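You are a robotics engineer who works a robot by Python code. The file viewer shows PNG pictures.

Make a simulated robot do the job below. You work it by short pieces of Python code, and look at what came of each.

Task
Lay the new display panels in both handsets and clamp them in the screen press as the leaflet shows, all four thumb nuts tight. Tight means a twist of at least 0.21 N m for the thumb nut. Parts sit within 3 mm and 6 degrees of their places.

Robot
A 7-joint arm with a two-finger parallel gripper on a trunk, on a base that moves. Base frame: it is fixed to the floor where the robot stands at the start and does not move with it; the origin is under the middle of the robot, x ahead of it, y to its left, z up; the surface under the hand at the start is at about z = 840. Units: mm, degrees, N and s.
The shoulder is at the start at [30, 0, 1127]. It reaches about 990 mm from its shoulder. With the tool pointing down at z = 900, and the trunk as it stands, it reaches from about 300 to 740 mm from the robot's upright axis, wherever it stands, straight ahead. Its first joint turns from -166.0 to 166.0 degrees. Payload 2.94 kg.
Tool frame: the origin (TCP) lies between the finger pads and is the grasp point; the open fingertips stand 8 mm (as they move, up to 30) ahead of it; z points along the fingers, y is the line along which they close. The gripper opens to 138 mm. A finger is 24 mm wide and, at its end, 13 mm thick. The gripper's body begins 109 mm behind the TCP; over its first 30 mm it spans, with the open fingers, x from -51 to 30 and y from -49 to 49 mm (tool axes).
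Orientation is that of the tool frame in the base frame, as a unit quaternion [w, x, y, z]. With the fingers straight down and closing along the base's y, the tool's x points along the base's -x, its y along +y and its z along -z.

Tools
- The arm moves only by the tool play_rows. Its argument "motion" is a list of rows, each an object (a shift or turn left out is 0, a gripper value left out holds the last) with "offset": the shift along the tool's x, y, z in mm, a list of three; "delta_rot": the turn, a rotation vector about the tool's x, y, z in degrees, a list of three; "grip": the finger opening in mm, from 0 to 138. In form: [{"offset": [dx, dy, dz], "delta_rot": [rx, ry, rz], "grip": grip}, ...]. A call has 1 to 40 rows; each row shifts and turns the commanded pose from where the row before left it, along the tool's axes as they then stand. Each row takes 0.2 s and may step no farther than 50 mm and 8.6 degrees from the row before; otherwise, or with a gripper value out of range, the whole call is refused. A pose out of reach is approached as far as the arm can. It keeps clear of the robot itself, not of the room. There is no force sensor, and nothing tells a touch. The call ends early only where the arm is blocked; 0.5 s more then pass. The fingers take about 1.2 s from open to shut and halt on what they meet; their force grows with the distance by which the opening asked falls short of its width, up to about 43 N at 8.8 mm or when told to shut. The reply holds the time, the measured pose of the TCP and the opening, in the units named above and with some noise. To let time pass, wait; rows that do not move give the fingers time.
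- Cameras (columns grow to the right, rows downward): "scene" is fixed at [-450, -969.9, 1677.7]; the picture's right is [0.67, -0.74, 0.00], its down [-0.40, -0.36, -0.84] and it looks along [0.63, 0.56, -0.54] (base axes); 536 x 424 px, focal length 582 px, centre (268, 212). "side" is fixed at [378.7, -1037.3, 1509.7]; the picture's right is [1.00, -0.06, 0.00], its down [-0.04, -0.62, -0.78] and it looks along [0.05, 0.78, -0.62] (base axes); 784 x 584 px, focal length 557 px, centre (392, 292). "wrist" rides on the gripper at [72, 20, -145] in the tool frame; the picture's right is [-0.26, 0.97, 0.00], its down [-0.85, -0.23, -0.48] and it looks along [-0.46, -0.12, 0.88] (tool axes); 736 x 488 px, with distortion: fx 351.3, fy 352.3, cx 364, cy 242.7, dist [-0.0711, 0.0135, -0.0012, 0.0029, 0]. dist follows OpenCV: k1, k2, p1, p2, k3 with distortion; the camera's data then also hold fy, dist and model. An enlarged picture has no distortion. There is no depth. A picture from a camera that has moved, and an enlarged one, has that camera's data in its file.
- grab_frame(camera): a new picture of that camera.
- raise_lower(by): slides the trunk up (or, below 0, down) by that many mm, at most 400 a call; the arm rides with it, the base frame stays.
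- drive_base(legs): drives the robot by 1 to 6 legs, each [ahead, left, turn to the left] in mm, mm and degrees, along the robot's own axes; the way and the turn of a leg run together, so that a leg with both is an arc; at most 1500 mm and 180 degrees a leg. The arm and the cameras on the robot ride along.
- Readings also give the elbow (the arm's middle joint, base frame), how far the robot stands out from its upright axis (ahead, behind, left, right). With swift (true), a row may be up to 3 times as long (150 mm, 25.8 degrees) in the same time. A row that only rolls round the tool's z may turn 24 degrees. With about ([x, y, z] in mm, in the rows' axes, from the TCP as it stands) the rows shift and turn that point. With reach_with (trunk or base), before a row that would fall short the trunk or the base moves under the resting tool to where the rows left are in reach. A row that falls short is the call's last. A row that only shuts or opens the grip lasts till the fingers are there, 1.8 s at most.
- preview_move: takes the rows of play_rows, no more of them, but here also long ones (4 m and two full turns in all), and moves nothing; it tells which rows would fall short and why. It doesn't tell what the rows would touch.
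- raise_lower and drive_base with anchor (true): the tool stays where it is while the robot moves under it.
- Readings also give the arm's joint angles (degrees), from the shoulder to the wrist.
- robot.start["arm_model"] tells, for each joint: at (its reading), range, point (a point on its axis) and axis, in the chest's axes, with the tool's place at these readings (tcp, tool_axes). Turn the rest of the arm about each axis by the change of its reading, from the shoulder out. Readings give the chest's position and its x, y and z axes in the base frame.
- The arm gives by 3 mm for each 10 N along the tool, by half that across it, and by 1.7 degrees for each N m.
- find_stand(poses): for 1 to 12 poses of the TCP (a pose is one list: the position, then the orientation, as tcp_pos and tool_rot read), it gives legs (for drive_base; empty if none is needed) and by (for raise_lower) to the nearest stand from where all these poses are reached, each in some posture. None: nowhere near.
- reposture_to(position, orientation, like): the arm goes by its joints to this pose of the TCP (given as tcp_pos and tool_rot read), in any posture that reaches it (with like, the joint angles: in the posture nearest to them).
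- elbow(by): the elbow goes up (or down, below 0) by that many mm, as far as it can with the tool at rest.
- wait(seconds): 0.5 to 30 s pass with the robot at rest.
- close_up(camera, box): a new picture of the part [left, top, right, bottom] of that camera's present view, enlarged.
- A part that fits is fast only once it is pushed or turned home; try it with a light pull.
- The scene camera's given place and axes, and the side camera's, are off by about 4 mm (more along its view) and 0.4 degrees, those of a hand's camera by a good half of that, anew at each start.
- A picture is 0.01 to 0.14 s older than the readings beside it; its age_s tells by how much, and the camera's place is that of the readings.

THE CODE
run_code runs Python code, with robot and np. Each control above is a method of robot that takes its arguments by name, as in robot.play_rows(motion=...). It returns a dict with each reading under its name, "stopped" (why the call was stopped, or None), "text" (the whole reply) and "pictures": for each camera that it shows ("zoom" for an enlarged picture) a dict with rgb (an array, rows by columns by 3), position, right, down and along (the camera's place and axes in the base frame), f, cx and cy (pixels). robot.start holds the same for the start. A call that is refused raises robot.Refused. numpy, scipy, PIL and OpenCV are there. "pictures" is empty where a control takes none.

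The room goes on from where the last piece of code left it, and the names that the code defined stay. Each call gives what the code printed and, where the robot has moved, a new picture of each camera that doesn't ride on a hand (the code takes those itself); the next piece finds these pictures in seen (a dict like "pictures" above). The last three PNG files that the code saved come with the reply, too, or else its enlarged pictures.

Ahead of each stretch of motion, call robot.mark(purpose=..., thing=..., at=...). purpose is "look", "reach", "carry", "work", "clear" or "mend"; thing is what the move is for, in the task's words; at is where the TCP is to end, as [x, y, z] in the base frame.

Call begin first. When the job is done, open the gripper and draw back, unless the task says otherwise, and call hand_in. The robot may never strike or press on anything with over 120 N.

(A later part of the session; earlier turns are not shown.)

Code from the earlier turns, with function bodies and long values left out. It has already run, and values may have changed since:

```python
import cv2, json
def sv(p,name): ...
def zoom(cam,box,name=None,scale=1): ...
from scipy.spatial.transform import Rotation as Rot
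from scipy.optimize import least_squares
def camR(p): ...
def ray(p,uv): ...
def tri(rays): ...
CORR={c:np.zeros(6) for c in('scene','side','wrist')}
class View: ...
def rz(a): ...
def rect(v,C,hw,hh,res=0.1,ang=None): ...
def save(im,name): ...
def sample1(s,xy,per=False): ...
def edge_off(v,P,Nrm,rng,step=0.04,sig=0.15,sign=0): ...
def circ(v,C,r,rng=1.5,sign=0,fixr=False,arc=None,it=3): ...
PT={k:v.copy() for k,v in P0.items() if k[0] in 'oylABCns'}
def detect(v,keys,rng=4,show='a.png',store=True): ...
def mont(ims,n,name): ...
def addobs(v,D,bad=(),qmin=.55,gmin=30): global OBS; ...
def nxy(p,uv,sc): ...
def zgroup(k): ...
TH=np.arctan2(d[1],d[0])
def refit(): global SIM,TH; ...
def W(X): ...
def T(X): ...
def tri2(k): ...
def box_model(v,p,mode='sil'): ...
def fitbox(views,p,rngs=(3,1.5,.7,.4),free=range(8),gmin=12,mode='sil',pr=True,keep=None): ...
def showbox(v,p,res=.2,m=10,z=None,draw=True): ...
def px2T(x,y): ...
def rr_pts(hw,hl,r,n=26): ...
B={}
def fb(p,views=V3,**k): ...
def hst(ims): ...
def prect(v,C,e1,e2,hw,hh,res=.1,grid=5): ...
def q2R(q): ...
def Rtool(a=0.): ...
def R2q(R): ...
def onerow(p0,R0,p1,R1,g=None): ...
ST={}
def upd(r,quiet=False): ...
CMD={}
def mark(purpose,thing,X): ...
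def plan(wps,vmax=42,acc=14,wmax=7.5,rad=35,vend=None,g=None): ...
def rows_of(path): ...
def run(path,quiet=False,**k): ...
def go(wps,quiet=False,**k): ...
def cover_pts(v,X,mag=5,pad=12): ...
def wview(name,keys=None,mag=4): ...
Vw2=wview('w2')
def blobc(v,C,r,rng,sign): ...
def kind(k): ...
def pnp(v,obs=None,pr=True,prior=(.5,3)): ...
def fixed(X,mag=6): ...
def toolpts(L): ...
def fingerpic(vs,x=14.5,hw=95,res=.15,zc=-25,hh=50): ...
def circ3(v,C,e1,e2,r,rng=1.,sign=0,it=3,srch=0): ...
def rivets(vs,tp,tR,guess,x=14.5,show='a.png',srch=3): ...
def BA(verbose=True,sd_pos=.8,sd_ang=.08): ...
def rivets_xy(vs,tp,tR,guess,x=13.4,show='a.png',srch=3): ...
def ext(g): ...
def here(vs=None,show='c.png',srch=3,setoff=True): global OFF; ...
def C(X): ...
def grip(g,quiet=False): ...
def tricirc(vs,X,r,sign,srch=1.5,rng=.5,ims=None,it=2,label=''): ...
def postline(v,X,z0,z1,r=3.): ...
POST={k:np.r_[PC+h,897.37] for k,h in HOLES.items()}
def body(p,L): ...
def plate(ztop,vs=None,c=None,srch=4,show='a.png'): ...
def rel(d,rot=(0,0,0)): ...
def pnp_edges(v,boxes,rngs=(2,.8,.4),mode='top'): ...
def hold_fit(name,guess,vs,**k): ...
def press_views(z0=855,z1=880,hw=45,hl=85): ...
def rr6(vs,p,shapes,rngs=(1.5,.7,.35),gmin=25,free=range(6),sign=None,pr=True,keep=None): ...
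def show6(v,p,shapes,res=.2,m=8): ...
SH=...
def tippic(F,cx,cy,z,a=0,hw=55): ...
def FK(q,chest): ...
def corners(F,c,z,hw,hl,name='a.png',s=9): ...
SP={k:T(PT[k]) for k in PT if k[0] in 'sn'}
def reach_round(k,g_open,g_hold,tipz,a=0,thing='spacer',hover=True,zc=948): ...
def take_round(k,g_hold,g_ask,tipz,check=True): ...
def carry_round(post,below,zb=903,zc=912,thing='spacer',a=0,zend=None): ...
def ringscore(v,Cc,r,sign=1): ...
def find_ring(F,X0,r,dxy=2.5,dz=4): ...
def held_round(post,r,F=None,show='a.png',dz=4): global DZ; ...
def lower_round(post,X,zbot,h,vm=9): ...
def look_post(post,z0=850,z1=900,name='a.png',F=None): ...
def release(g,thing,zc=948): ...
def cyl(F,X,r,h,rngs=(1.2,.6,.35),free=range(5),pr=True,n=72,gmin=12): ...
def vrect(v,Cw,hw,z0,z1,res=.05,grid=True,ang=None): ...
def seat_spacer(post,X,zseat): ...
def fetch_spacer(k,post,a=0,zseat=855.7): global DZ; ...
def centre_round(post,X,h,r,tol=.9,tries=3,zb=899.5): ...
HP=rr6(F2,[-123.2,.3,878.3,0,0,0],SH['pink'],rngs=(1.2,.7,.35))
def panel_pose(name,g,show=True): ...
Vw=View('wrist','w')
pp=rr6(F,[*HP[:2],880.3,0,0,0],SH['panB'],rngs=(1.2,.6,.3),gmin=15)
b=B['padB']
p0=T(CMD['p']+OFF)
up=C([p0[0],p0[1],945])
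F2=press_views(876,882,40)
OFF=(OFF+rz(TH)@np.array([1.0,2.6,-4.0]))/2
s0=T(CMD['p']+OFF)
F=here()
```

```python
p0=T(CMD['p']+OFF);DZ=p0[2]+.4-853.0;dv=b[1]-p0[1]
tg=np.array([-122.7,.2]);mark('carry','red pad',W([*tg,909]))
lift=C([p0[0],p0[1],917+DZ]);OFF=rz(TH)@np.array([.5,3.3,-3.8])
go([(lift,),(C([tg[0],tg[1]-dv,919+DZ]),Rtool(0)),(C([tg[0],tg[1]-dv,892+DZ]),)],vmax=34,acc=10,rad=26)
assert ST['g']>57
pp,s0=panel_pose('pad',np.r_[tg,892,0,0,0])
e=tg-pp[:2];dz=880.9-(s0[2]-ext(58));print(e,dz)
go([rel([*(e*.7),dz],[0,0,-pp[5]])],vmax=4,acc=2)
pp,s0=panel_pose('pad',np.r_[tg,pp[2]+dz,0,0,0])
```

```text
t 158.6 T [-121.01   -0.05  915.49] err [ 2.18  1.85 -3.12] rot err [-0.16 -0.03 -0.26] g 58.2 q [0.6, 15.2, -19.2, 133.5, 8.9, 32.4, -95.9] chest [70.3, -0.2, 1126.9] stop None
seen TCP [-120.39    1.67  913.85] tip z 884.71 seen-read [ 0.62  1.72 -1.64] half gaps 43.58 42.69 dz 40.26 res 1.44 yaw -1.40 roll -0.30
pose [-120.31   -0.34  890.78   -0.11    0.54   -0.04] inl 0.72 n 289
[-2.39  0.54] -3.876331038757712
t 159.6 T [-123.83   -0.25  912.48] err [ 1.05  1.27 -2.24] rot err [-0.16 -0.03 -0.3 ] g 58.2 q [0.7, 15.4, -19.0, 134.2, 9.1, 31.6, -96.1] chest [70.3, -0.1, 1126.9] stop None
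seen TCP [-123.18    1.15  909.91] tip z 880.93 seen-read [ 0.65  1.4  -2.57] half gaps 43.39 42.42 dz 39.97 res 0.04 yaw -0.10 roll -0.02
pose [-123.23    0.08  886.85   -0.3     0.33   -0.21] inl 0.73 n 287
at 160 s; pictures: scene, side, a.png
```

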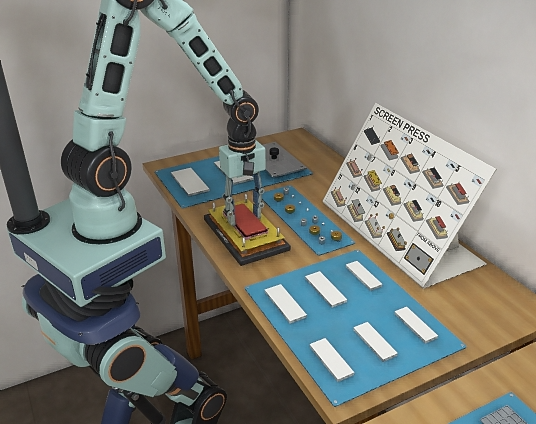

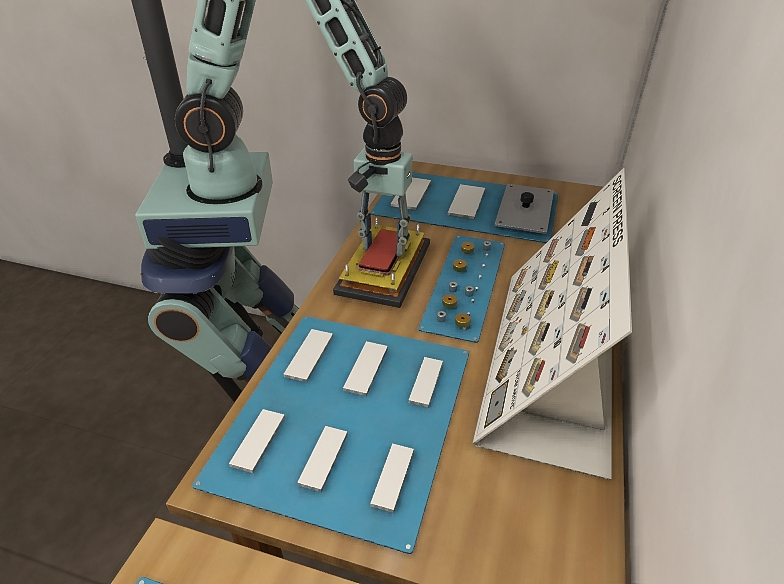

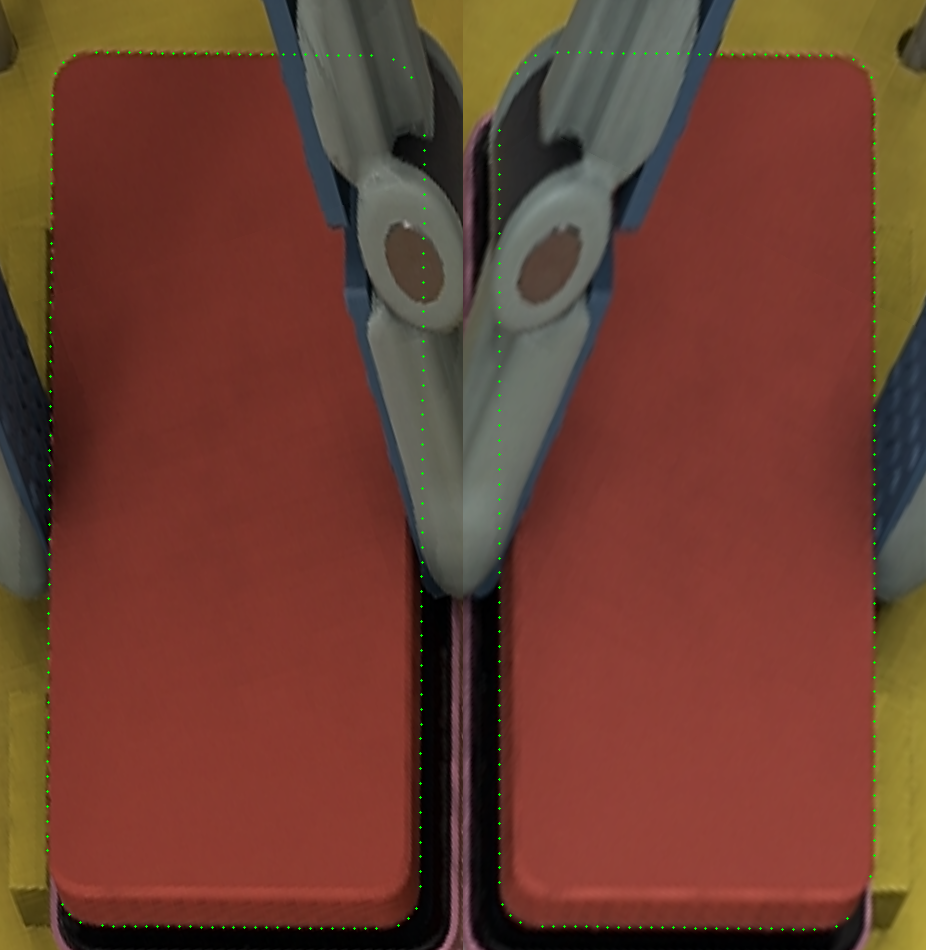

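```python
def here(vs=None,show=None,srch=3.5,setoff=True):
    global OFF
    g=ST['g'];y=g/2+14.7;z=ext(g)-37.4;tp=CMD['p']+OFF;tR=ST['R']
    if vs is None: vs=fixed(np.array([[13.4,s*(y+8),zz] for s in(1,-1) for zz in(z-48,z+42)])@tR.T+tp)
    obs=[];ims=[]
    for s,lo in((1,0),(-1,0),(1,1),(-1,1)):
        for v in vs:
            d=v.pose()[1]-tp;cs=d@tR[:,0]/np.linalg.norm(d)
            if abs(cs)<.25: continue
            x=13.4*np.sign(cs)
            Cc,r,q,gr=circ3(v,tp+tR@[x,s*(y-lo),z-40+40*lo],-tR[:,1],-tR[:,2],4.1,.6,sign=1,srch=srch);ok=q>.58 and gr>25 and abs(r-4.08)<.22
            if ok: obs.append((x,s,lo,*v.ray(v.proj(Cc))))
            im=prect(v,Cc,-tR[:,1],-tR[:,2],8,8,.125,0);cv2.circle(im,(64*16-8,64*16-8),int(abs(r)*8*16),(0,255,0) if ok else (255,0,0),1,cv2.LINE_AA,4);ims.append(im)
    if show and ims: mont(ims,4,show)
    if len(obs)<3 or len({tuple(np.round(o[3])) for o in obs})<2: print('rivets not seen',len(obs));return vs
    def f(p): return np.r_[np.concatenate([np.cross(tp+p[:3]+tR@[x,s*(y-lo+p[3]),z-40+40*lo]-o,d) for x,s,lo,o,d in obs]),p[3]*.1]
    s=least_squares(f,np.zeros(4),loss='cauchy',f_scale=.2);vp=tp+s.x[:3]
    print('seen TCP',T(vp),'tip z %.2f'%(T(vp)[2]-ext(g)),'seen-cmd',rz(TH).T@(vp-CMD['p']),'half gap %.2f n %d res %.2f'%(y+s.x[3],len(obs),np.abs(s.fun).max()))
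    if setoff: OFF=vp-CMD['p']
    return vs
def setoff(a):
    global OFF
    OFF=rz(TH)@np.array(a,float)
def fetch_spacer(k,post,a=0,zseat=872.25,tipz=846.3,go_=24):
    global DZ
    s=SP[k];mark('reach','spacer',W([s[0],s[1],tipz+ext(16)]));p0=T(CMD['p']+OFF);up=C([p0[0],p0[1],948]);setoff([1.9,3.3,-2.9])
    go([(up,),(C([s[0],s[1],948]),Rtool(a),go_),(C([s[0],s[1],862+ext(go_)]),)],vmax=38,acc=11,rad=30)
    here(show='c.png');setoff((rz(TH).T@OFF+[1.9,3.3,-2.9])/2)
    take_round(k,16,6,tipz);here();s0=T(CMD['p']+OFF);DZ=s0[2]-854.27
    o=rz(np.radians(a)).T@(SP[k]-s0);print(DZ,o)
    P=POST[post];below=DZ+13.7;mark('carry','spacer',W([P[0],P[1],zseat+1+below]));up=C([s0[0],s0[1],914+below]);setoff([1.4,3.0,-2.8])
    go([(up,),(C([P[0],P[1]-o[1],918+below]),Rtool(0)),(C([P[0],P[1]-o[1],904+below]),)],vmax=34,acc=10,rad=28)
    assert ST['g']>14
    return held_round(post,3.4)
release(66,'red pad')
X,s0=fetch_spacer('s1','fl',-20)
```

```text
t 160.2 T [-123.86   -0.16  912.48] err [ 1.01  1.36 -2.24] rot err [-0.16 -0.03 -0.3 ] g 66.0 q [0.6, 15.4, -19.0, 134.2, 9.1, 31.6, -96.0] chest [70.3, -0.1, 1126.9] stop None
t 163.1 T [ 66.34 127.77 893.05] err [ 0.21  1.62 -1.62] rot err [ 0.24 -0.08  0.  ] g 23.9 q [-7.8, 42.5, -19.2, 91.6, 17.4, 48.8, -67.7] chest [70.3, -0.1, 1127.3] stop None
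seen TCP [ 67.76 128.68 891.05] tip z 861.29 seen-cmd [ 1.63  2.53 -3.62] half gap 26.78 n 8 res 0.06
t 164.2 T [ 66.66 129.49 874.92] err [ 0.39  2.96 -3.96] rot err [ 0.24 -0.08  0.  ] g 23.9 q [-7.5, 44.0, -18.5, 91.9, 17.8, 46.9, -67.8] chest [70.4, -0.1, 1127.3] stop None
t 165.0 T [ 66.66 129.49 874.92] err [ 0.39  2.96 -3.96] rot err [ 0.24 -0.08  0.  ] g 14.7 q [-7.5, 44.0, -18.5, 91.9, 17.8, 46.9, -67.8] chest [70.3, -0.1, 1127.3] stop None
seen TCP [ 67.01 130.14 875.28] tip z 846.04 seen-cmd [ 0.74  3.6  -3.61] half gap 21.85 n 8 res 0.04
21.00659571863048 [  1.19  -0.29 -21.01]
t 168.0 T [-169.15   88.96  940.03] err [ 0.43  1.55 -1.48] rot err [ 0.1   0.35 -0.17] g 14.7 q [-16.8, 7.7, -18.9, 137.7, 4.6, 35.3, -75.1] chest [70.3, -0.1, 1126.4] stop None
seen TCP [-167.9    90.57  938.29] tip z 909.05 seen-cmd [ 1.68  3.14 -3.22] half gap 21.83 n 8 res 0.10
top at [-168.05   90.16  917.21] [0.09 0.09] score 0.91 minus TCP [ -0.15  -0.4  -21.08] to go [-0.13 -0.03]
at 168 s; pictures: scene, side, c.png, a.png
```

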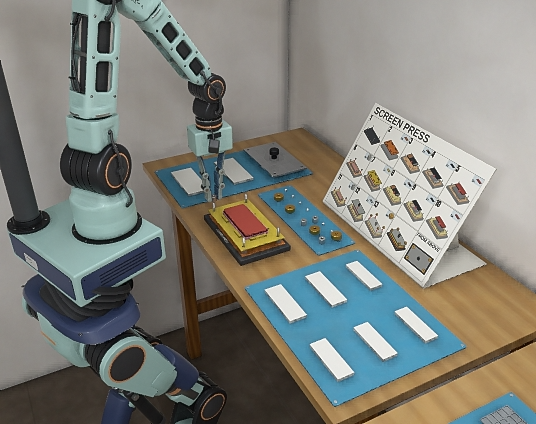

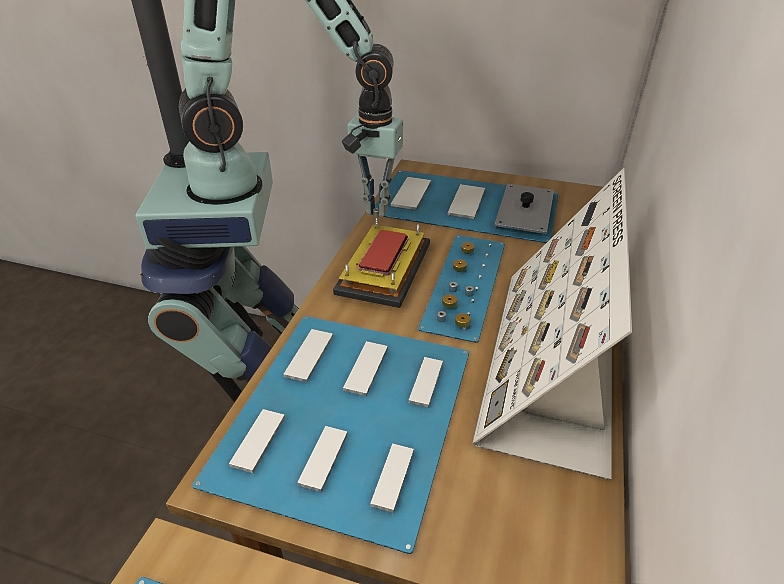

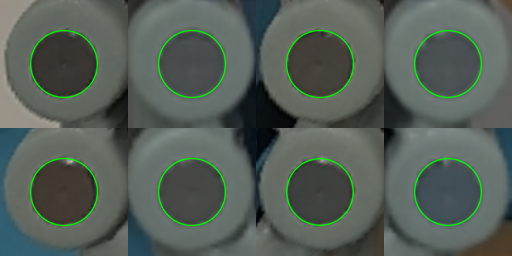

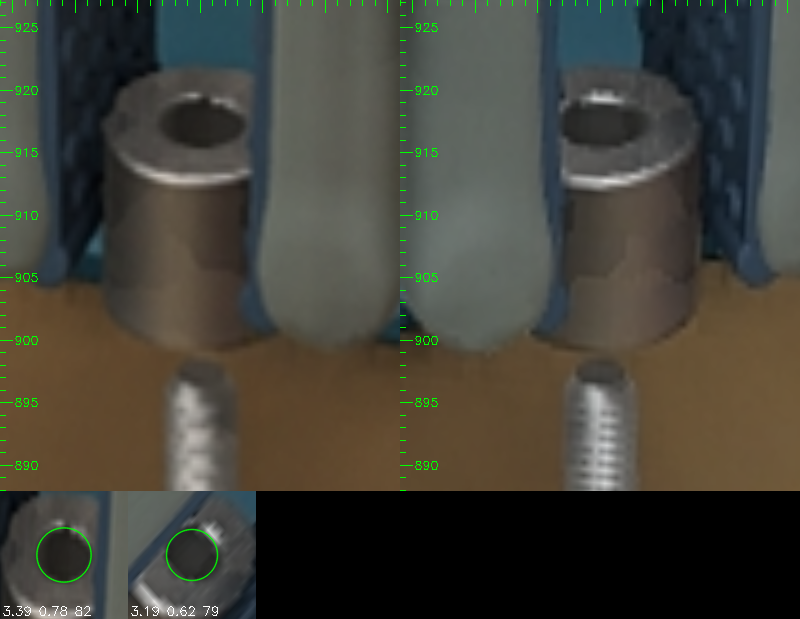

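```python
def seat_spacer(post,X,zseat):
    lower_round(post,X,zseat+1.2,13.7,vm=7)
    exp=T(CMD['p']+OFF)[2];lag=T(ST['p'])[2]-2-exp
    if lag>3.5: print('LAG',lag);raise RuntimeError('stuck')
    F=look_post(post,zseat-6,zseat+34,'b.png');here(F);s=T(CMD['p']+OFF);print('spacer bottom about',s[2]-DZ-13.7)
    p=cyl(F,[*POST[post][:2],s[2]-DZ],7.92,13.7,free=[0,1,2,3])
    assert abs(s[2]-DZ-13.7-zseat-1.3)<2
def drop_spacer(post,zseat):
    release(24,'spacer')
    F=look_post(post,zseat-6,zseat+34,'b.png');p=cyl(F,[*POST[post][:2],zseat+13.7],7.92,13.7,free=[0,1,2,3]);assert abs(p[2]-zseat-13.7)<.6
seat_spacer('fl',X,872.25);drop_spacer('fl',872.25)
X,s0=fetch_spacer('s5','fr',-62,tipz=845.8)
```

```text
t 170.0 T [-169.79   90.65  910.88] err [-0.08  3.26 -0.52] rot err [-0.13 -0.19 -0.01] g 14.7 q [-16.0, 12.0, -17.8, 139.2, 7.0, 29.4, -76.8] chest [70.4, -0.5, 1126.4] stop None
seen TCP [-168.71   91.13  910.23] tip z 880.99 seen-cmd [ 1.    3.74 -1.17] half gap 21.82 n 8 res 0.08
spacer bottom about 875.4504524628492
cyl [-168.63   90.73  889.29  875.71    7.92] h 13.58 inl 0.59
t 170.5 T [-172.35   91.51  910.68] err [-2.64  4.12 -0.72] rot err [-0.13 -0.19 -0.01] g 24.2 q [-16.3, 11.8, -17.8, 139.5, 6.9, 29.3, -76.5] chest [70.2, 0.2, 1126.5] stop None
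cyl [-167.71   89.81  886.13  872.4     7.92] h 13.74 inl 0.80
t 174.0 T [ 27.35 -34.89 892.75] err [ 0.08  1.95 -1.92] rot err [-0.15  0.06 -0.16] g 24.2 q [0.6, 37.2, -29.1, 105.0, 24.9, 44.1, -50.1] chest [70.6, 0.4, 1127.3] stop None
rivets not seen 4
t 175.4 T [ 27.29 -34.16 876.63] err [ 0.02  2.68 -1.41] rot err [-0.15  0.06 -0.16] g 24.2 q [1.5, 38.9, -27.9, 105.2, 25.9, 42.2, -50.8] chest [70.7, 0.4, 1127.3] stop None
t 176.2 T [ 27.29 -34.16 876.63] err [ 0.02  2.68 -1.41] rot err [-0.15  0.06 -0.16] g 15.8 q [1.5, 38.9, -27.9, 105.2, 25.9, 42.2, -50.8] chest [70.6, 0.4, 1127.3] stop None
rivets not seen 4
20.861648617352216 [  0.     0.   -20.87]
t 179.7 T [-77.53  90.04 939.43] err [-0.1   2.91 -1.93] rot err [ 0.03 -0.16 -0.17] g 15.8 q [-9.7, 18.6, -17.2, 122.1, 8.4, 40.2, -82.3] chest [70.7, 0.4, 1127.2] stop None
seen TCP [-76.46  91.87 938.77] tip z 909.45 seen-cmd [ 0.96  4.74 -2.59] half gap 22.24 n 8 res 0.06
top at [-76.66  93.86 916.77] [0.06 0.06] score 0.87 minus TCP [ -0.2   2.  -22. ] to go [ 0.64 -3.73]
at 180 s; pictures: scene, side, b.png, c.png, a.png
```

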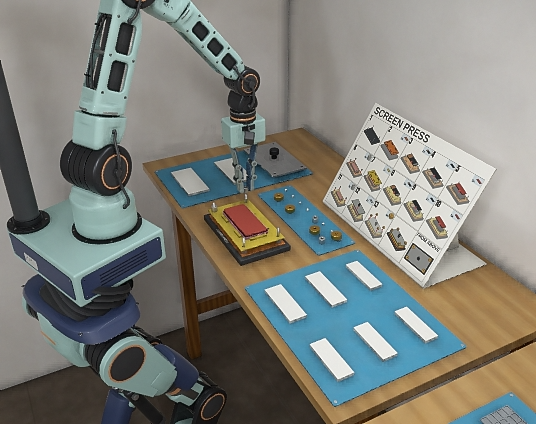

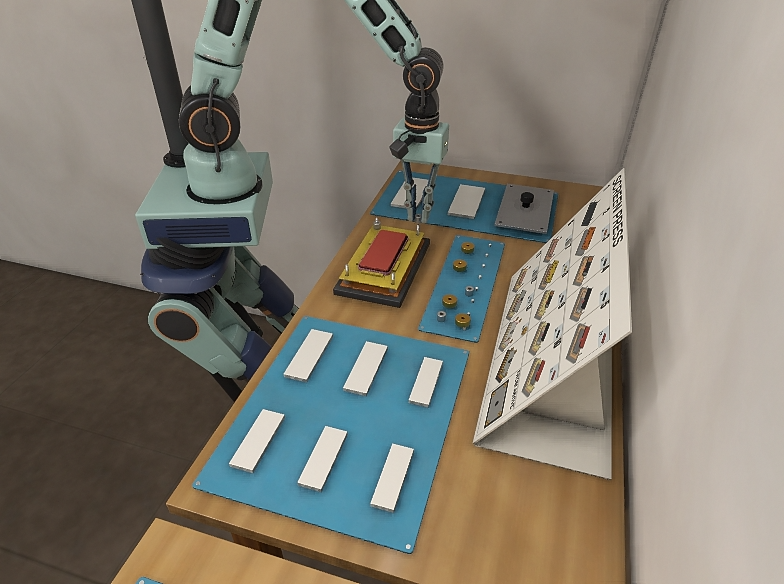

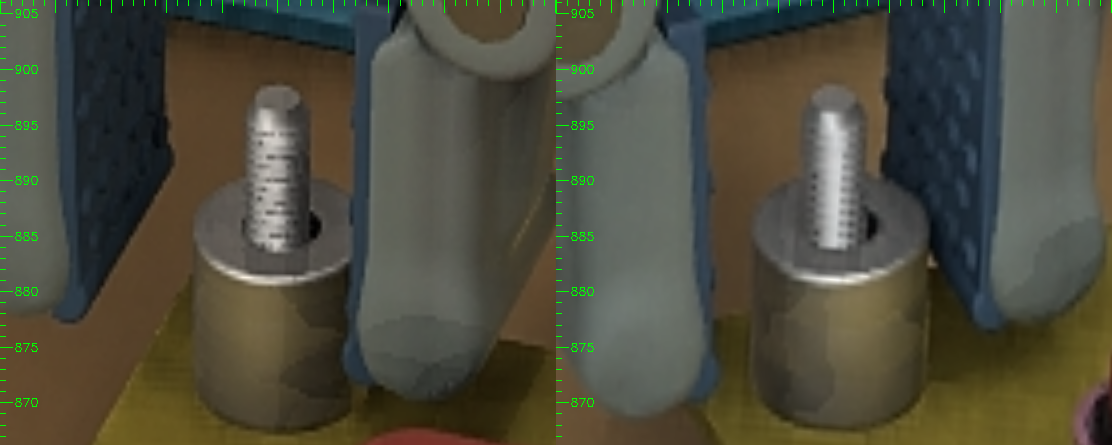

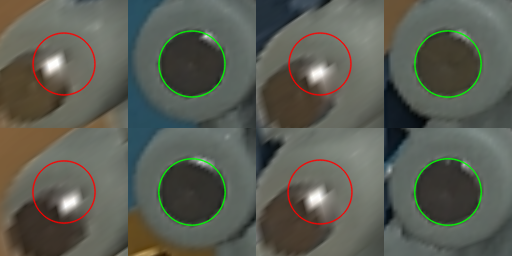

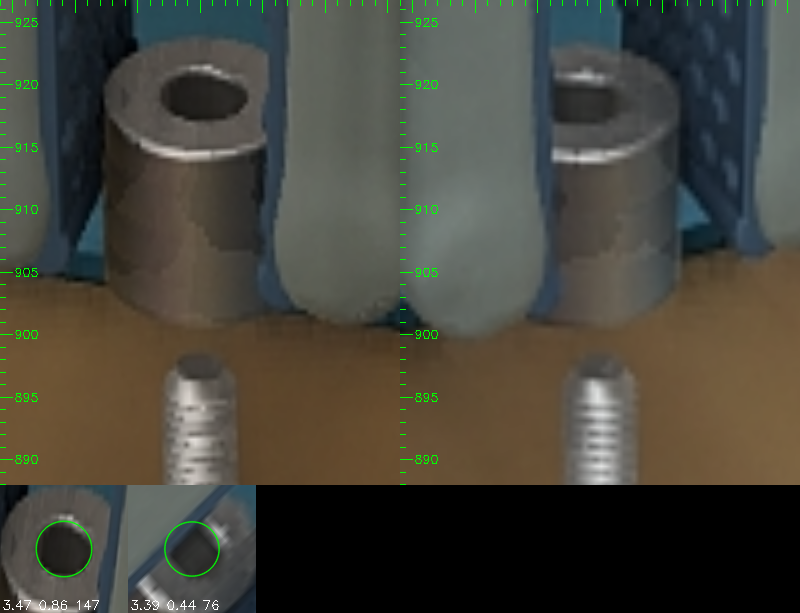

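```python
X=centre_round('fr',X,13.7,3.4,tol=1.2)
seat_spacer('fr',X,872.25);drop_spacer('fr',872.25)
X,s0=fetch_spacer('s6','nr',0,tipz=846.0)
```

```text
t 180.7 T [-76.97  86.29 935.92] err [-0.09  2.34 -1.86] rot err [ 0.03 -0.16 -0.17] g 15.8 q [-9.2, 18.9, -17.1, 122.5, 8.6, 39.5, -83.0] chest [70.6, 0.4, 1127.2] stop None
seen TCP [-76.53  88.07 935.25] tip z 905.93 seen-cmd [ 0.34  4.12 -2.53] half gap 22.24 n 8 res 0.05
top at [-76.41  88.99 913.83] [0.12 0.12] score 0.86 minus TCP [  0.12   0.92 -21.42] to go [0.39 1.14]
t 181.3 T [-77.16  87.07 935.32] err [-0.56  2.32 -1.84] rot err [ 0.03 -0.16 -0.17] g 15.8 q [-9.2, 19.0, -17.1, 122.3, 8.6, 39.6, -82.9] chest [70.7, 0.4, 1127.2] stop None
seen TCP [-75.91  88.93 935.08] tip z 905.76 seen-cmd [ 0.69  4.18 -2.08] half gap 22.24 n 8 res 0.06
top at [-76.09  90.79 913.12] [0. 0.] score 0.86 minus TCP [ -0.18   1.86 -21.96] to go [ 0.07 -0.66]
t 183.1 T [-76.07  85.88 908.88] err [ 0.46  1.79 -2.26] rot err [ 0.09 -0.07 -0.17] g 15.8 q [-9.8, 22.5, -18.0, 123.1, 11.7, 35.8, -85.7] chest [70.2, 0.2, 1127.0] stop None
seen TCP [-75.69  88.51 908.67] tip z 879.35 seen-cmd [ 0.84  4.42 -2.47] half gap 22.24 n 8 res 0.05
spacer bottom about 873.0134022629056
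cyl [-75.75  89.38 887.41 874.27   7.92] h 13.14 inl 0.59
t 183.7 T [-75.19  86.96 910.38] err [ 1.34  2.87 -0.76] rot err [ 0.09 -0.07 -0.17] g 24.0 q [-9.7, 22.6, -18.0, 122.9, 11.8, 35.9, -85.9] chest [70.5, 0.2, 1127.3] stop None
cyl [-76.1   90.04 885.84 872.46   7.92] h 13.38 inl 0.65
t 186.4 T [ 60.13 -39.25 894.05] err [ 0.05  1.66 -0.62] rot err [ 0.09 -0.07 -0.17] g 24.0 q [10.2, 39.1, -18.0, 97.3, 15.8, 46.1, -104.8] chest [70.5, 0.2, 1127.2] stop None
seen TCP [ 61.35 -38.41 892.34] tip z 862.57 seen-cmd [ 1.26  2.5  -2.33] half gap 26.74 n 8 res 0.10
t 187.7 T [ 60.91 -36.18 876.73] err [ 0.5   4.33 -1.22] rot err [ 0.09 -0.07 -0.17] g 24.0 q [10.6, 40.7, -17.3, 97.5, 16.3, 44.1, -104.9] chest [70.5, 0.2, 1127.2] stop None
t 188.5 T [ 60.83 -35.99 876.73] err [ 0.43  4.52 -1.22] rot err [ 0.09 -0.07 -0.17] g 16.1 q [10.5, 40.8, -17.3, 97.5, 16.3, 44.1, -104.9] chest [70.5, 0.2, 1127.2] stop None
seen TCP [ 61.41 -35.92 875.69] tip z 846.35 seen-cmd [ 1.    4.59 -2.25] half gap 22.19 n 8 res 0.08
21.423524014652344 [  0.58  -1.69 -21.42]
t 191.2 T [-77.   -88.05 941.13] err [ 0.42  3.37 -0.8 ] rot err [ 0.09 -0.07 -0.17] g 16.1 q [12.0, 18.2, -22.5, 123.2, 10.7, 40.4, -110.9] chest [70.5, 0.2, 1127.3] stop None
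seen TCP [-76.38 -87.64 939.8 ] tip z 910.46 seen-cmd [ 1.04  3.78 -2.12] half gap 22.19 n 8 res 0.08
top at [-76.39 -89.5  918.42] [0.16 0.16] score 0.85 minus TCP [ -0.01  -1.87 -21.38] to go [ 0.37 -0.61]
at 191 s; pictures: scene, side, b.png, c.png, a.png
```

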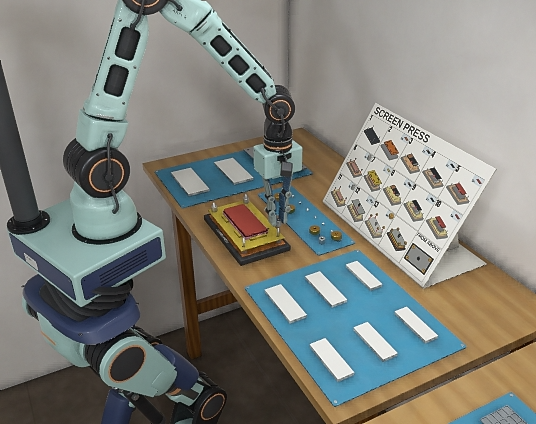

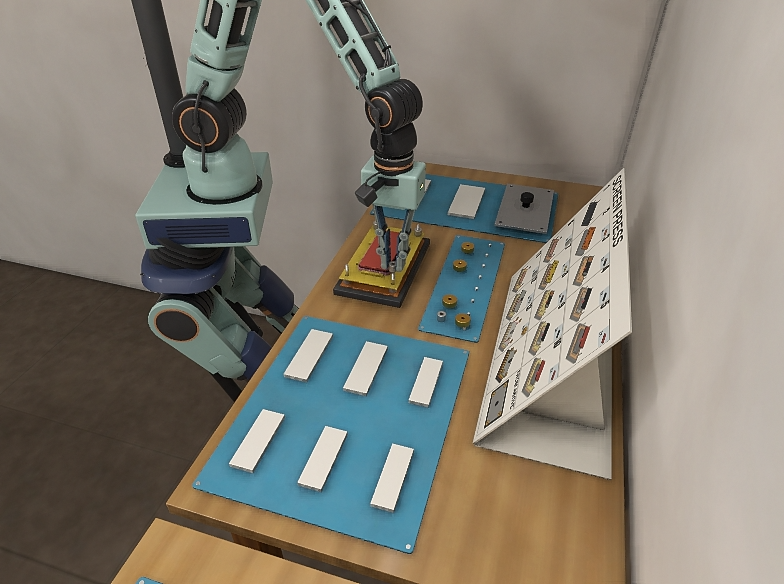

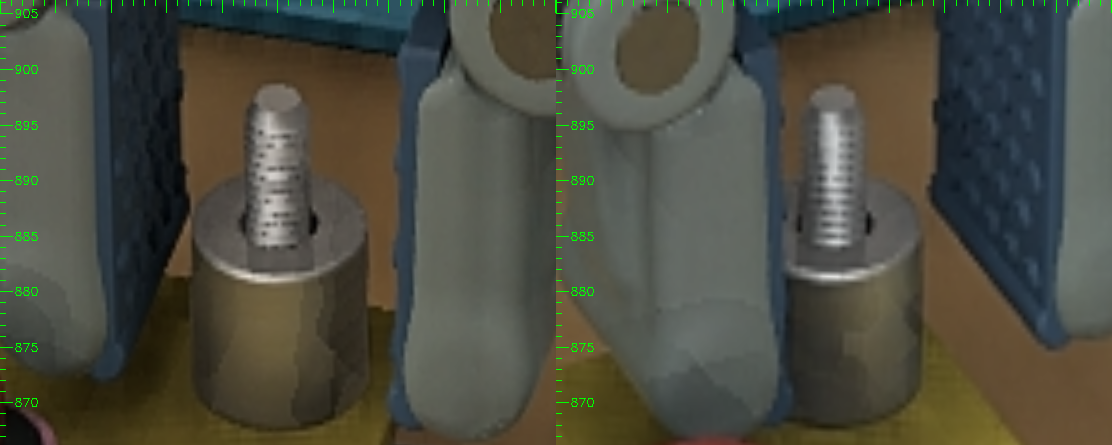

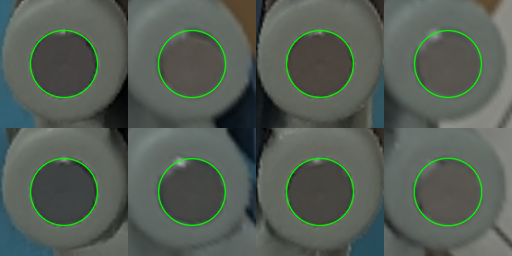

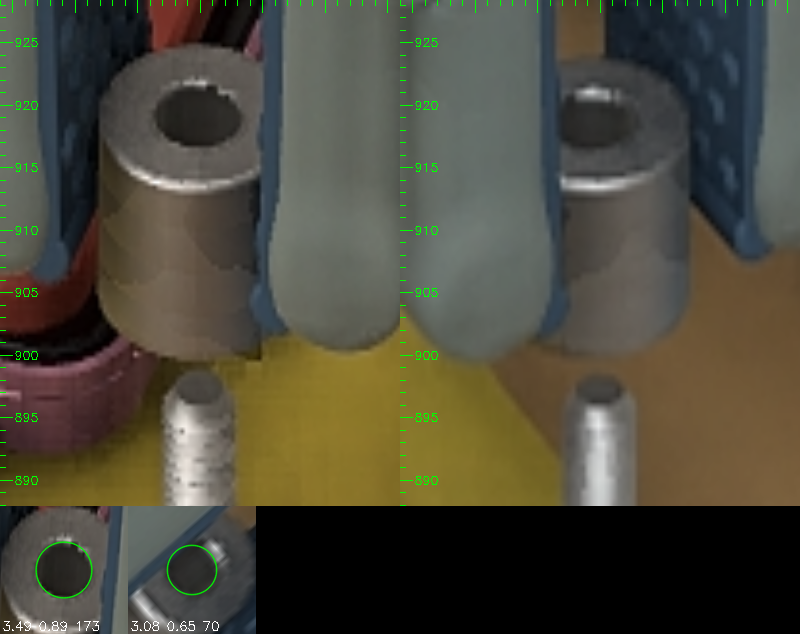

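```python
seat_spacer('nr',X,872.25);drop_spacer('nr',872.25)
X,s0=fetch_spacer('s8','nl',-56,tipz=845.8,go_=24)
```

```text
t 193.0 T [-76.85 -90.45 907.78] err [ 0.21  1.58 -2.83] rot err [ 0.09 -0.07 -0.17] g 16.1 q [13.9, 22.1, -20.6, 124.4, 13.3, 35.4, -113.3] chest [70.7, 0.1, 1127.2] stop None
seen TCP [-76.62 -88.3  908.24] tip z 878.90 seen-cmd [ 0.43  3.72 -2.37] half gap 22.18 n 8 res 0.13
spacer bottom about 873.1546553959391
cyl [-76.66 -90.02 886.96 873.31   7.92] h 13.66 inl 0.67
t 193.6 T [-76.98 -90.39 907.78] err [ 0.08  1.64 -2.83] rot err [ 0.09 -0.07 -0.17] g 23.9 q [13.9, 22.1, -20.5, 124.4, 13.4, 35.4, -113.3] chest [70.5, 0.2, 1127.3] stop None
cyl [-76.55 -90.01 886.14 872.34   7.92] h 13.79 inl 0.68
t 196.9 T [  25.92 -125.53  892.55] err [ 0.27  4.16 -2.12] rot err [ 0.05  0.15 -0.06] g 23.9 q [11.6, 39.0, -29.3, 102.1, 25.5, 45.7, -67.0] chest [71.4, -1.0, 1127.0] stop None
seen TCP [  27.06 -125.52  891.28] tip z 861.51 seen-cmd [ 1.41  4.18 -3.39] half gap 26.70 n 7 res 0.08
t 198.0 T [  25.82 -127.28  877.93] err [-0.07  2.86 -0.35] rot err [ 0.05  0.15 -0.06] g 23.9 q [12.4, 40.4, -28.3, 102.5, 26.4, 43.9, -67.7] chest [71.5, -1.0, 1127.0] stop None
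t 198.8 T [  25.67 -127.45  877.03] err [-0.22  2.69 -1.25] rot err [ 0.05  0.15 -0.06] g 15.6 q [12.5, 40.5, -28.3, 102.5, 26.4, 43.8, -67.7] chest [71.4, -1.0, 1126.9] stop None
seen TCP [  26.36 -126.4   875.58] tip z 846.28 seen-cmd [ 0.47  3.74 -2.7 ] half gap 21.85 n 7 res 0.07
21.310816065664312 [  0.67   0.99 -21.31]
t 202.1 T [-170.59  -91.03  939.13] err [-1.    3.06 -2.68] rot err [ 0.07  0.09 -0.01] g 5.6 q [10.6, 6.9, -26.2, 139.3, 5.5, 34.7, -110.5] chest [71.4, -1.0, 1126.9] stop None
Traceback (most recent call last):
  File "code84", line 3, in <module>
    X,s0=fetch_spacer('s8','nl',-56,tipz=845.8,go_=24)
         ~~~~~~~~~~~~^^^^^^^^^^^^^^^^^^^^^^^^^^^^^^^^^
  File "code81", line 34, in fetch_spacer
    assert ST['g']>14
           ^^^^^^^^^^
AssertionError
at 202 s; pictures: scene, side, b.png, c.png
```

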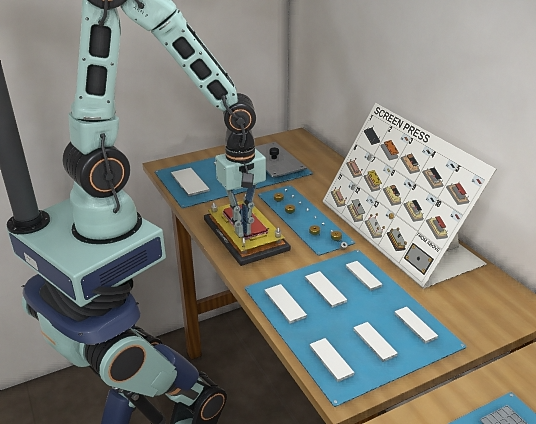

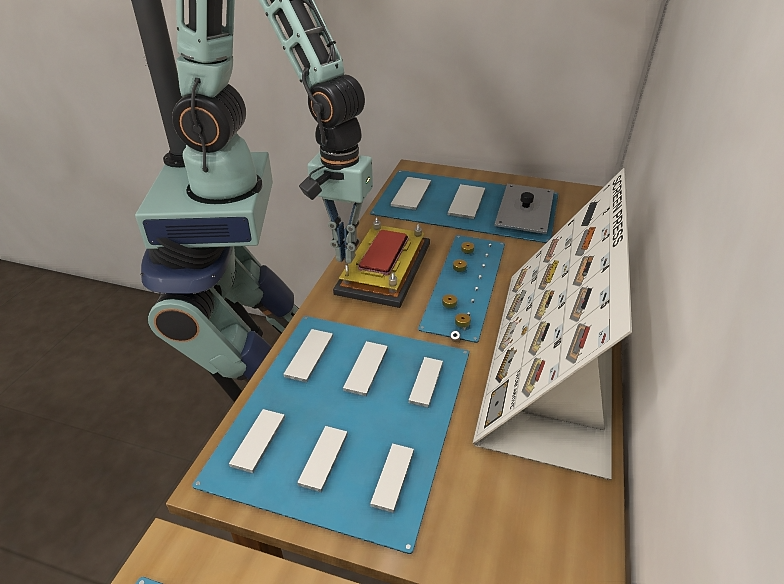

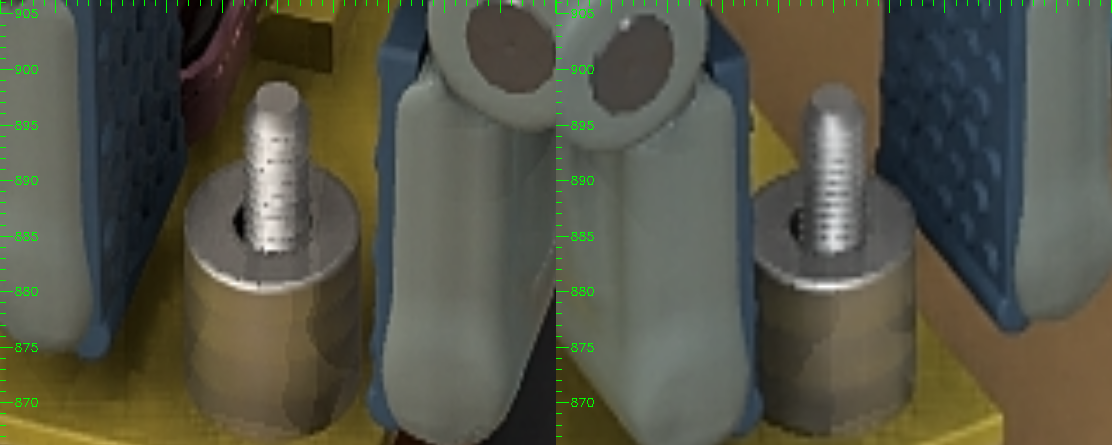

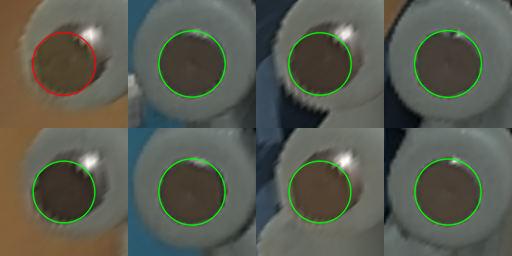

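```python
F=fixed(W([[u,v_,z] for u in(0,110) for v_ in(-200,-60) for z in(838,860)]))
ps=zoom('side',[415,285,505,352],'a.png',1.3);pc_=zoom('scene',[300,215,372,272],'b.png',2)
ims=[]
for k in('n3','n4'): X,e=tricirc(F,PT[k],3.3,1,3,.5,ims);print(k,T(X),SP[k],np.round(e,2))
```

```text
n3 [ 32.92 -82.9  856.63] [ 32.91 -82.9  856.68] [0.01 0.01]
n4 [  67.2  -129.5   856.98] [  67.24 -129.43  856.77] [0.04 0.04]
at 202 s; pictures: a.png, b.png
```

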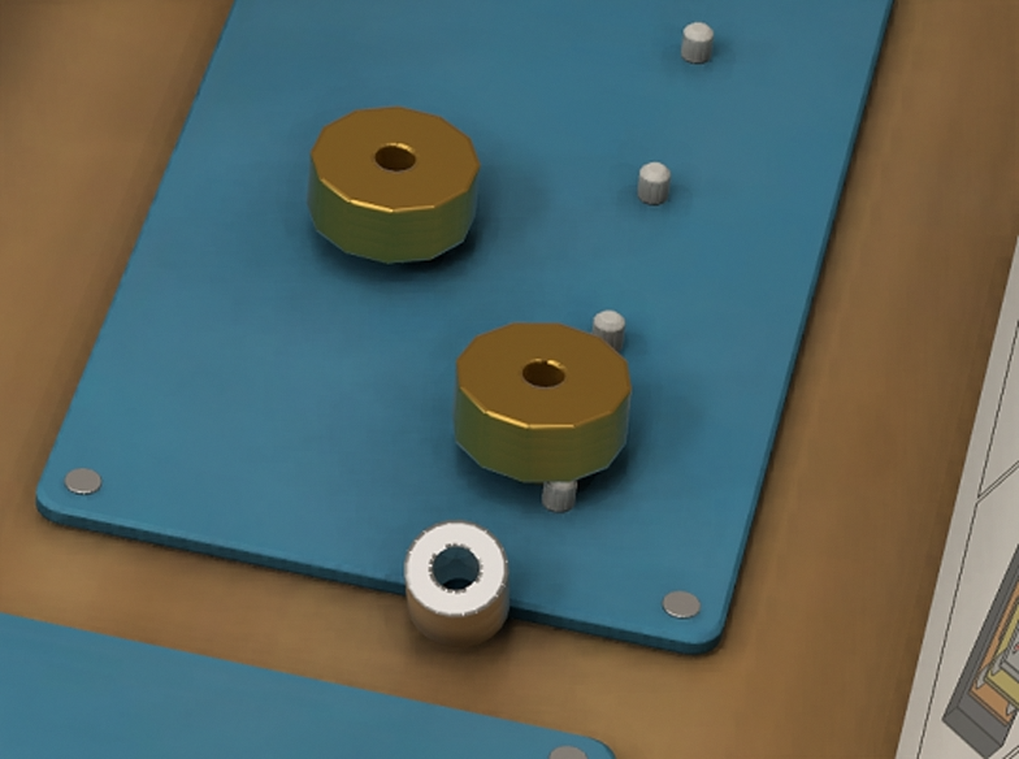

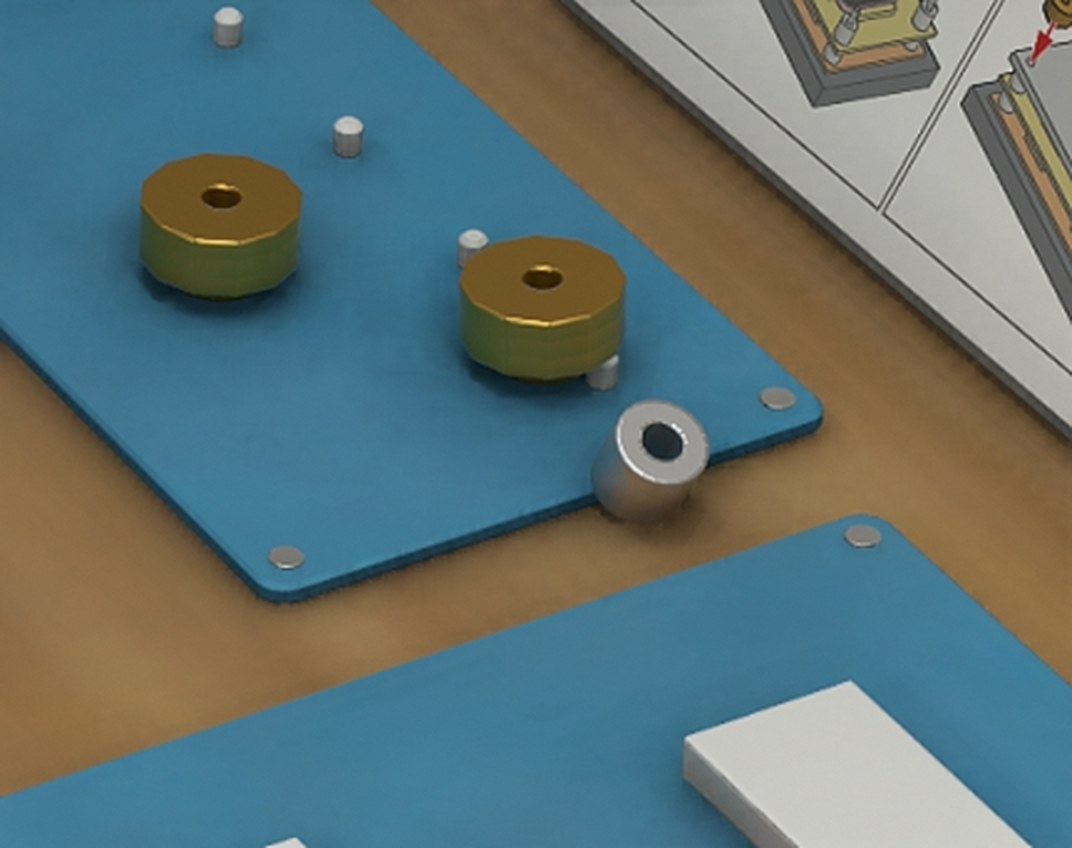

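```python
Xs,e=tri([F[0].ray(nxy(ps,(456,567),1.3)),F[1].ray(nxy(pc_,(662,441),2))]);print(T(Xs),e)
def tilt_fit(F,p,rings,rngs=(1.5,.7,.35),gmin=20):
    """p: top centre (bench), tilt about u, tilt about v; rings: (r,z,which) which: all/near"""
    p=np.array(p,float);a=np.linspace(0,2*np.pi,72,endpoint=False);N=np.c_[np.cos(a),np.sin(a),0*a]
    for rng in rngs:
        data=[];Rb=rz(TH)@Rot.from_rotvec(np.radians([p[3],p[4],0])).as_matrix()
        for v in F:
            for r,z,w in rings:
                L=r*N+[0,0,z];P=body(np.r_[p,0],L);Nw=N@Rb.T;d=v.pose()[1]-P;c_=(d*Nw).sum(1)/np.linalg.norm(d,axis=1)
                o,g=edge_off(v,P,Nw,rng);k=(g>gmin)&({'all':c_<9,'near':c_>0,'far':c_<0}[w])
                R,c=v.pose();dd=np.c_[v.proj(P+o[:,None]*Nw),np.ones(len(P))]@R;data.append((np.full(k.sum(),r),np.full(k.sum(),z),dd[k],np.tile(c,(k.sum(),1))))
        rr,zz,dd,c=[np.concatenate(x) for x in zip(*data)]
        def f(x):
            n=rz(TH)@Rot.from_rotvec(np.radians([x[3],x[4],0])).as_matrix()[:,2];C0=W(x[:3])+zz[:,None]*n
            Q=c+dd*(((C0-c)@n)/(dd@n))[:,None];return np.r_[np.linalg.norm(Q-C0,axis=1)-rr,(x-p)*.01]
        s=least_squares(f,p,loss='cauchy',f_scale=max(.1,rng/6));p=s.x
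    print('top',p[:3],'tilt',p[3:],'inl %.2f n %d'%(np.mean(np.abs(s.fun)<.2),len(s.fun)));return p
RS=[(3.45,0,'all'),(7.92,0,'far'),(7.92,-13.7,'near')]
for t0 in(15,22,28): pt=tilt_fit(F,[*T(Xs),t0,0],RS)
def show_rings(F,p,rings,name='a.png',hw=16):
    ims=[];a=np.linspace(0,2*np.pi,48,endpoint=False);N=np.c_[np.cos(a),np.sin(a),0*a]
    for v in F:
        R,c=v.pose();Cc=W(p[:3]-[0,0,6]);im=prect(v,Cc,R[0],-R[1],hw,hw,hw/250,0)
        for r,z,w in rings:
            for X in body(np.r_[p,0],r*N+[0,0,z]):
                d=X-c;Q=c+d*((Cc-c)@R[2])/(d@R[2])-Cc;cv2.circle(im,(int(250+Q@R[0]*250/hw),int(250+Q@R[1]*250/hw)),1,(0,255,0),-1)
        ims.append(im)
    save(np.hstack(ims),name)
show_rings(F,pt,RS)
```

```text
[  62.79 -172.69  852.25] [np.float64(0.06357140118689374), np.float64(0.06357140118700645)]
top [  62.68 -172.78  852.16] tilt [27.37 -0.26] inl 0.67 n 276
top [  62.69 -172.76  852.16] tilt [27.29 -0.22] inl 0.70 n 278
top [  62.68 -172.77  852.17] tilt [27.31 -0.26] inl 0.68 n 278
at 202 s; pictures: a.png
```

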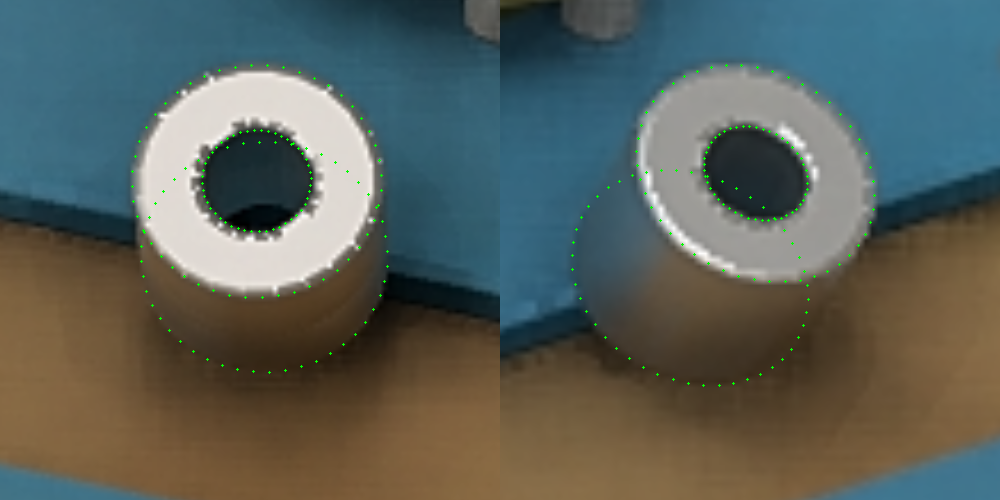

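```python
R_,c_=Vw2.pose();seen2=W([-150.21,319.27,902.5]);HE_R=R_@Vw2.tR;HE_p=Vw2.tR.T@(c_-seen2);print(HE_p)
def here_w(keys,show='c.png',setoff_=True):
    global OFF
    v=View('wrist','w');tp=CMD['p']+OFF
    # start from the expected pose
    R0=HE_R@ST['R'].T;c0=tp+ST['R']@HE_p;v.d=np.r_[Rot.from_matrix((R0@v.R0.T).T).as_rotvec(),v.R0@(c0-v.c0)]-CORR['wrist']
    cover_pts(v,[PT[k] for k in keys],4);D=detect(v,keys,3.5,show)
    obs=[(k,d[0]) for k,d in D.items() if d[2]>.7 and d[3]>25 and abs(d[1]-kind(k)[0])<.3];print([k for k,_ in obs])
    X=np.array([PT[k] for k,_ in obs]);xy=np.array([x for _,x in obs]);dist=np.linalg.norm(X-v.c0,axis=1)[:,None];d0=v.d.copy()
    s=least_squares(lambda d:np.r_[((v.proj(X,None,d)-xy)*dist/.06).ravel(),(d-d0)/np.r_[[np.radians(.12)]*3,3,3,3]],d0,loss='soft_l1',f_scale=2,x_scale='jac');v.d=s.x
    R,c=v.pose();tR=R.T@HE_R;vp=c-tR@HE_p
    print('wrist: seen TCP',T(vp),'seen-cmd',rz(TH).T@(vp-CMD['p']),'rms %.2f'%(np.sqrt(np.mean(s.fun[:-6]**2))*.06))
    if setoff_: OFF=vp-CMD['p']
    return v
Rt=Rot.from_rotvec(rz(TH)@np.radians([27.3,0,0])).as_matrix()@Rtool(0);nT=np.array([0,-np.sin(np.radians(27.3)),np.cos(np.radians(27.3))])
Gp=pt[:3]+nT*(ext(16)-8.3)
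mark('mend','spacer',W(Gp));p0=T(CMD['p']+OFF);up=C([p0[0],p0[1],945]);setoff([1.1,3.4,-2.8])
print(robot.preview_move(motion=[onerow(CMD['p'],CMD['R'],C(Gp),Rt)])['text'])
go([(up,),(C(Gp+nT*65),Rt,28),(C(Gp+nT*20),)],vmax=34,acc=10,rad=28)
v=here_w(['B_nr','B_nl','n1','n2','n3','n4','B_fl','B_fr','C_fr']);sv(v.full,'a.png')
F=fixed(W([pt[:3]+[a,b_,z] for a in(-30,30) for b_ in(-50,10) for z in(-15,90)]));here(F,show='b.png',setoff=False);pt2=tilt_fit(F,pt,RS,rngs=(.7,.35))
```

```text
[  76.03   17.7  -148.25]
every row is in reach
t 205.1 T [  62.72 -190.67  888.85] err [ 1.14  4.32 -2.58] rot err [-0.05  0.13  0.02] g 27.6 q [40.8, 53.5, -16.5, 75.7, 38.0, 72.9, -140.2] chest [71.5, -1.0, 1127.1] stop None
['B_nl', 'n4', 'C_fr']
wrist: seen TCP [  63.8  -189.8   887.16] seen-cmd [ 2.22  5.18 -4.26] rms 0.05
rivets not seen 2
top [  62.73 -172.79  852.04] tilt [27.67 -0.03] inl 0.59 n 213
at 205 s; pictures: scene, side, c.png, a.png, b.png
```

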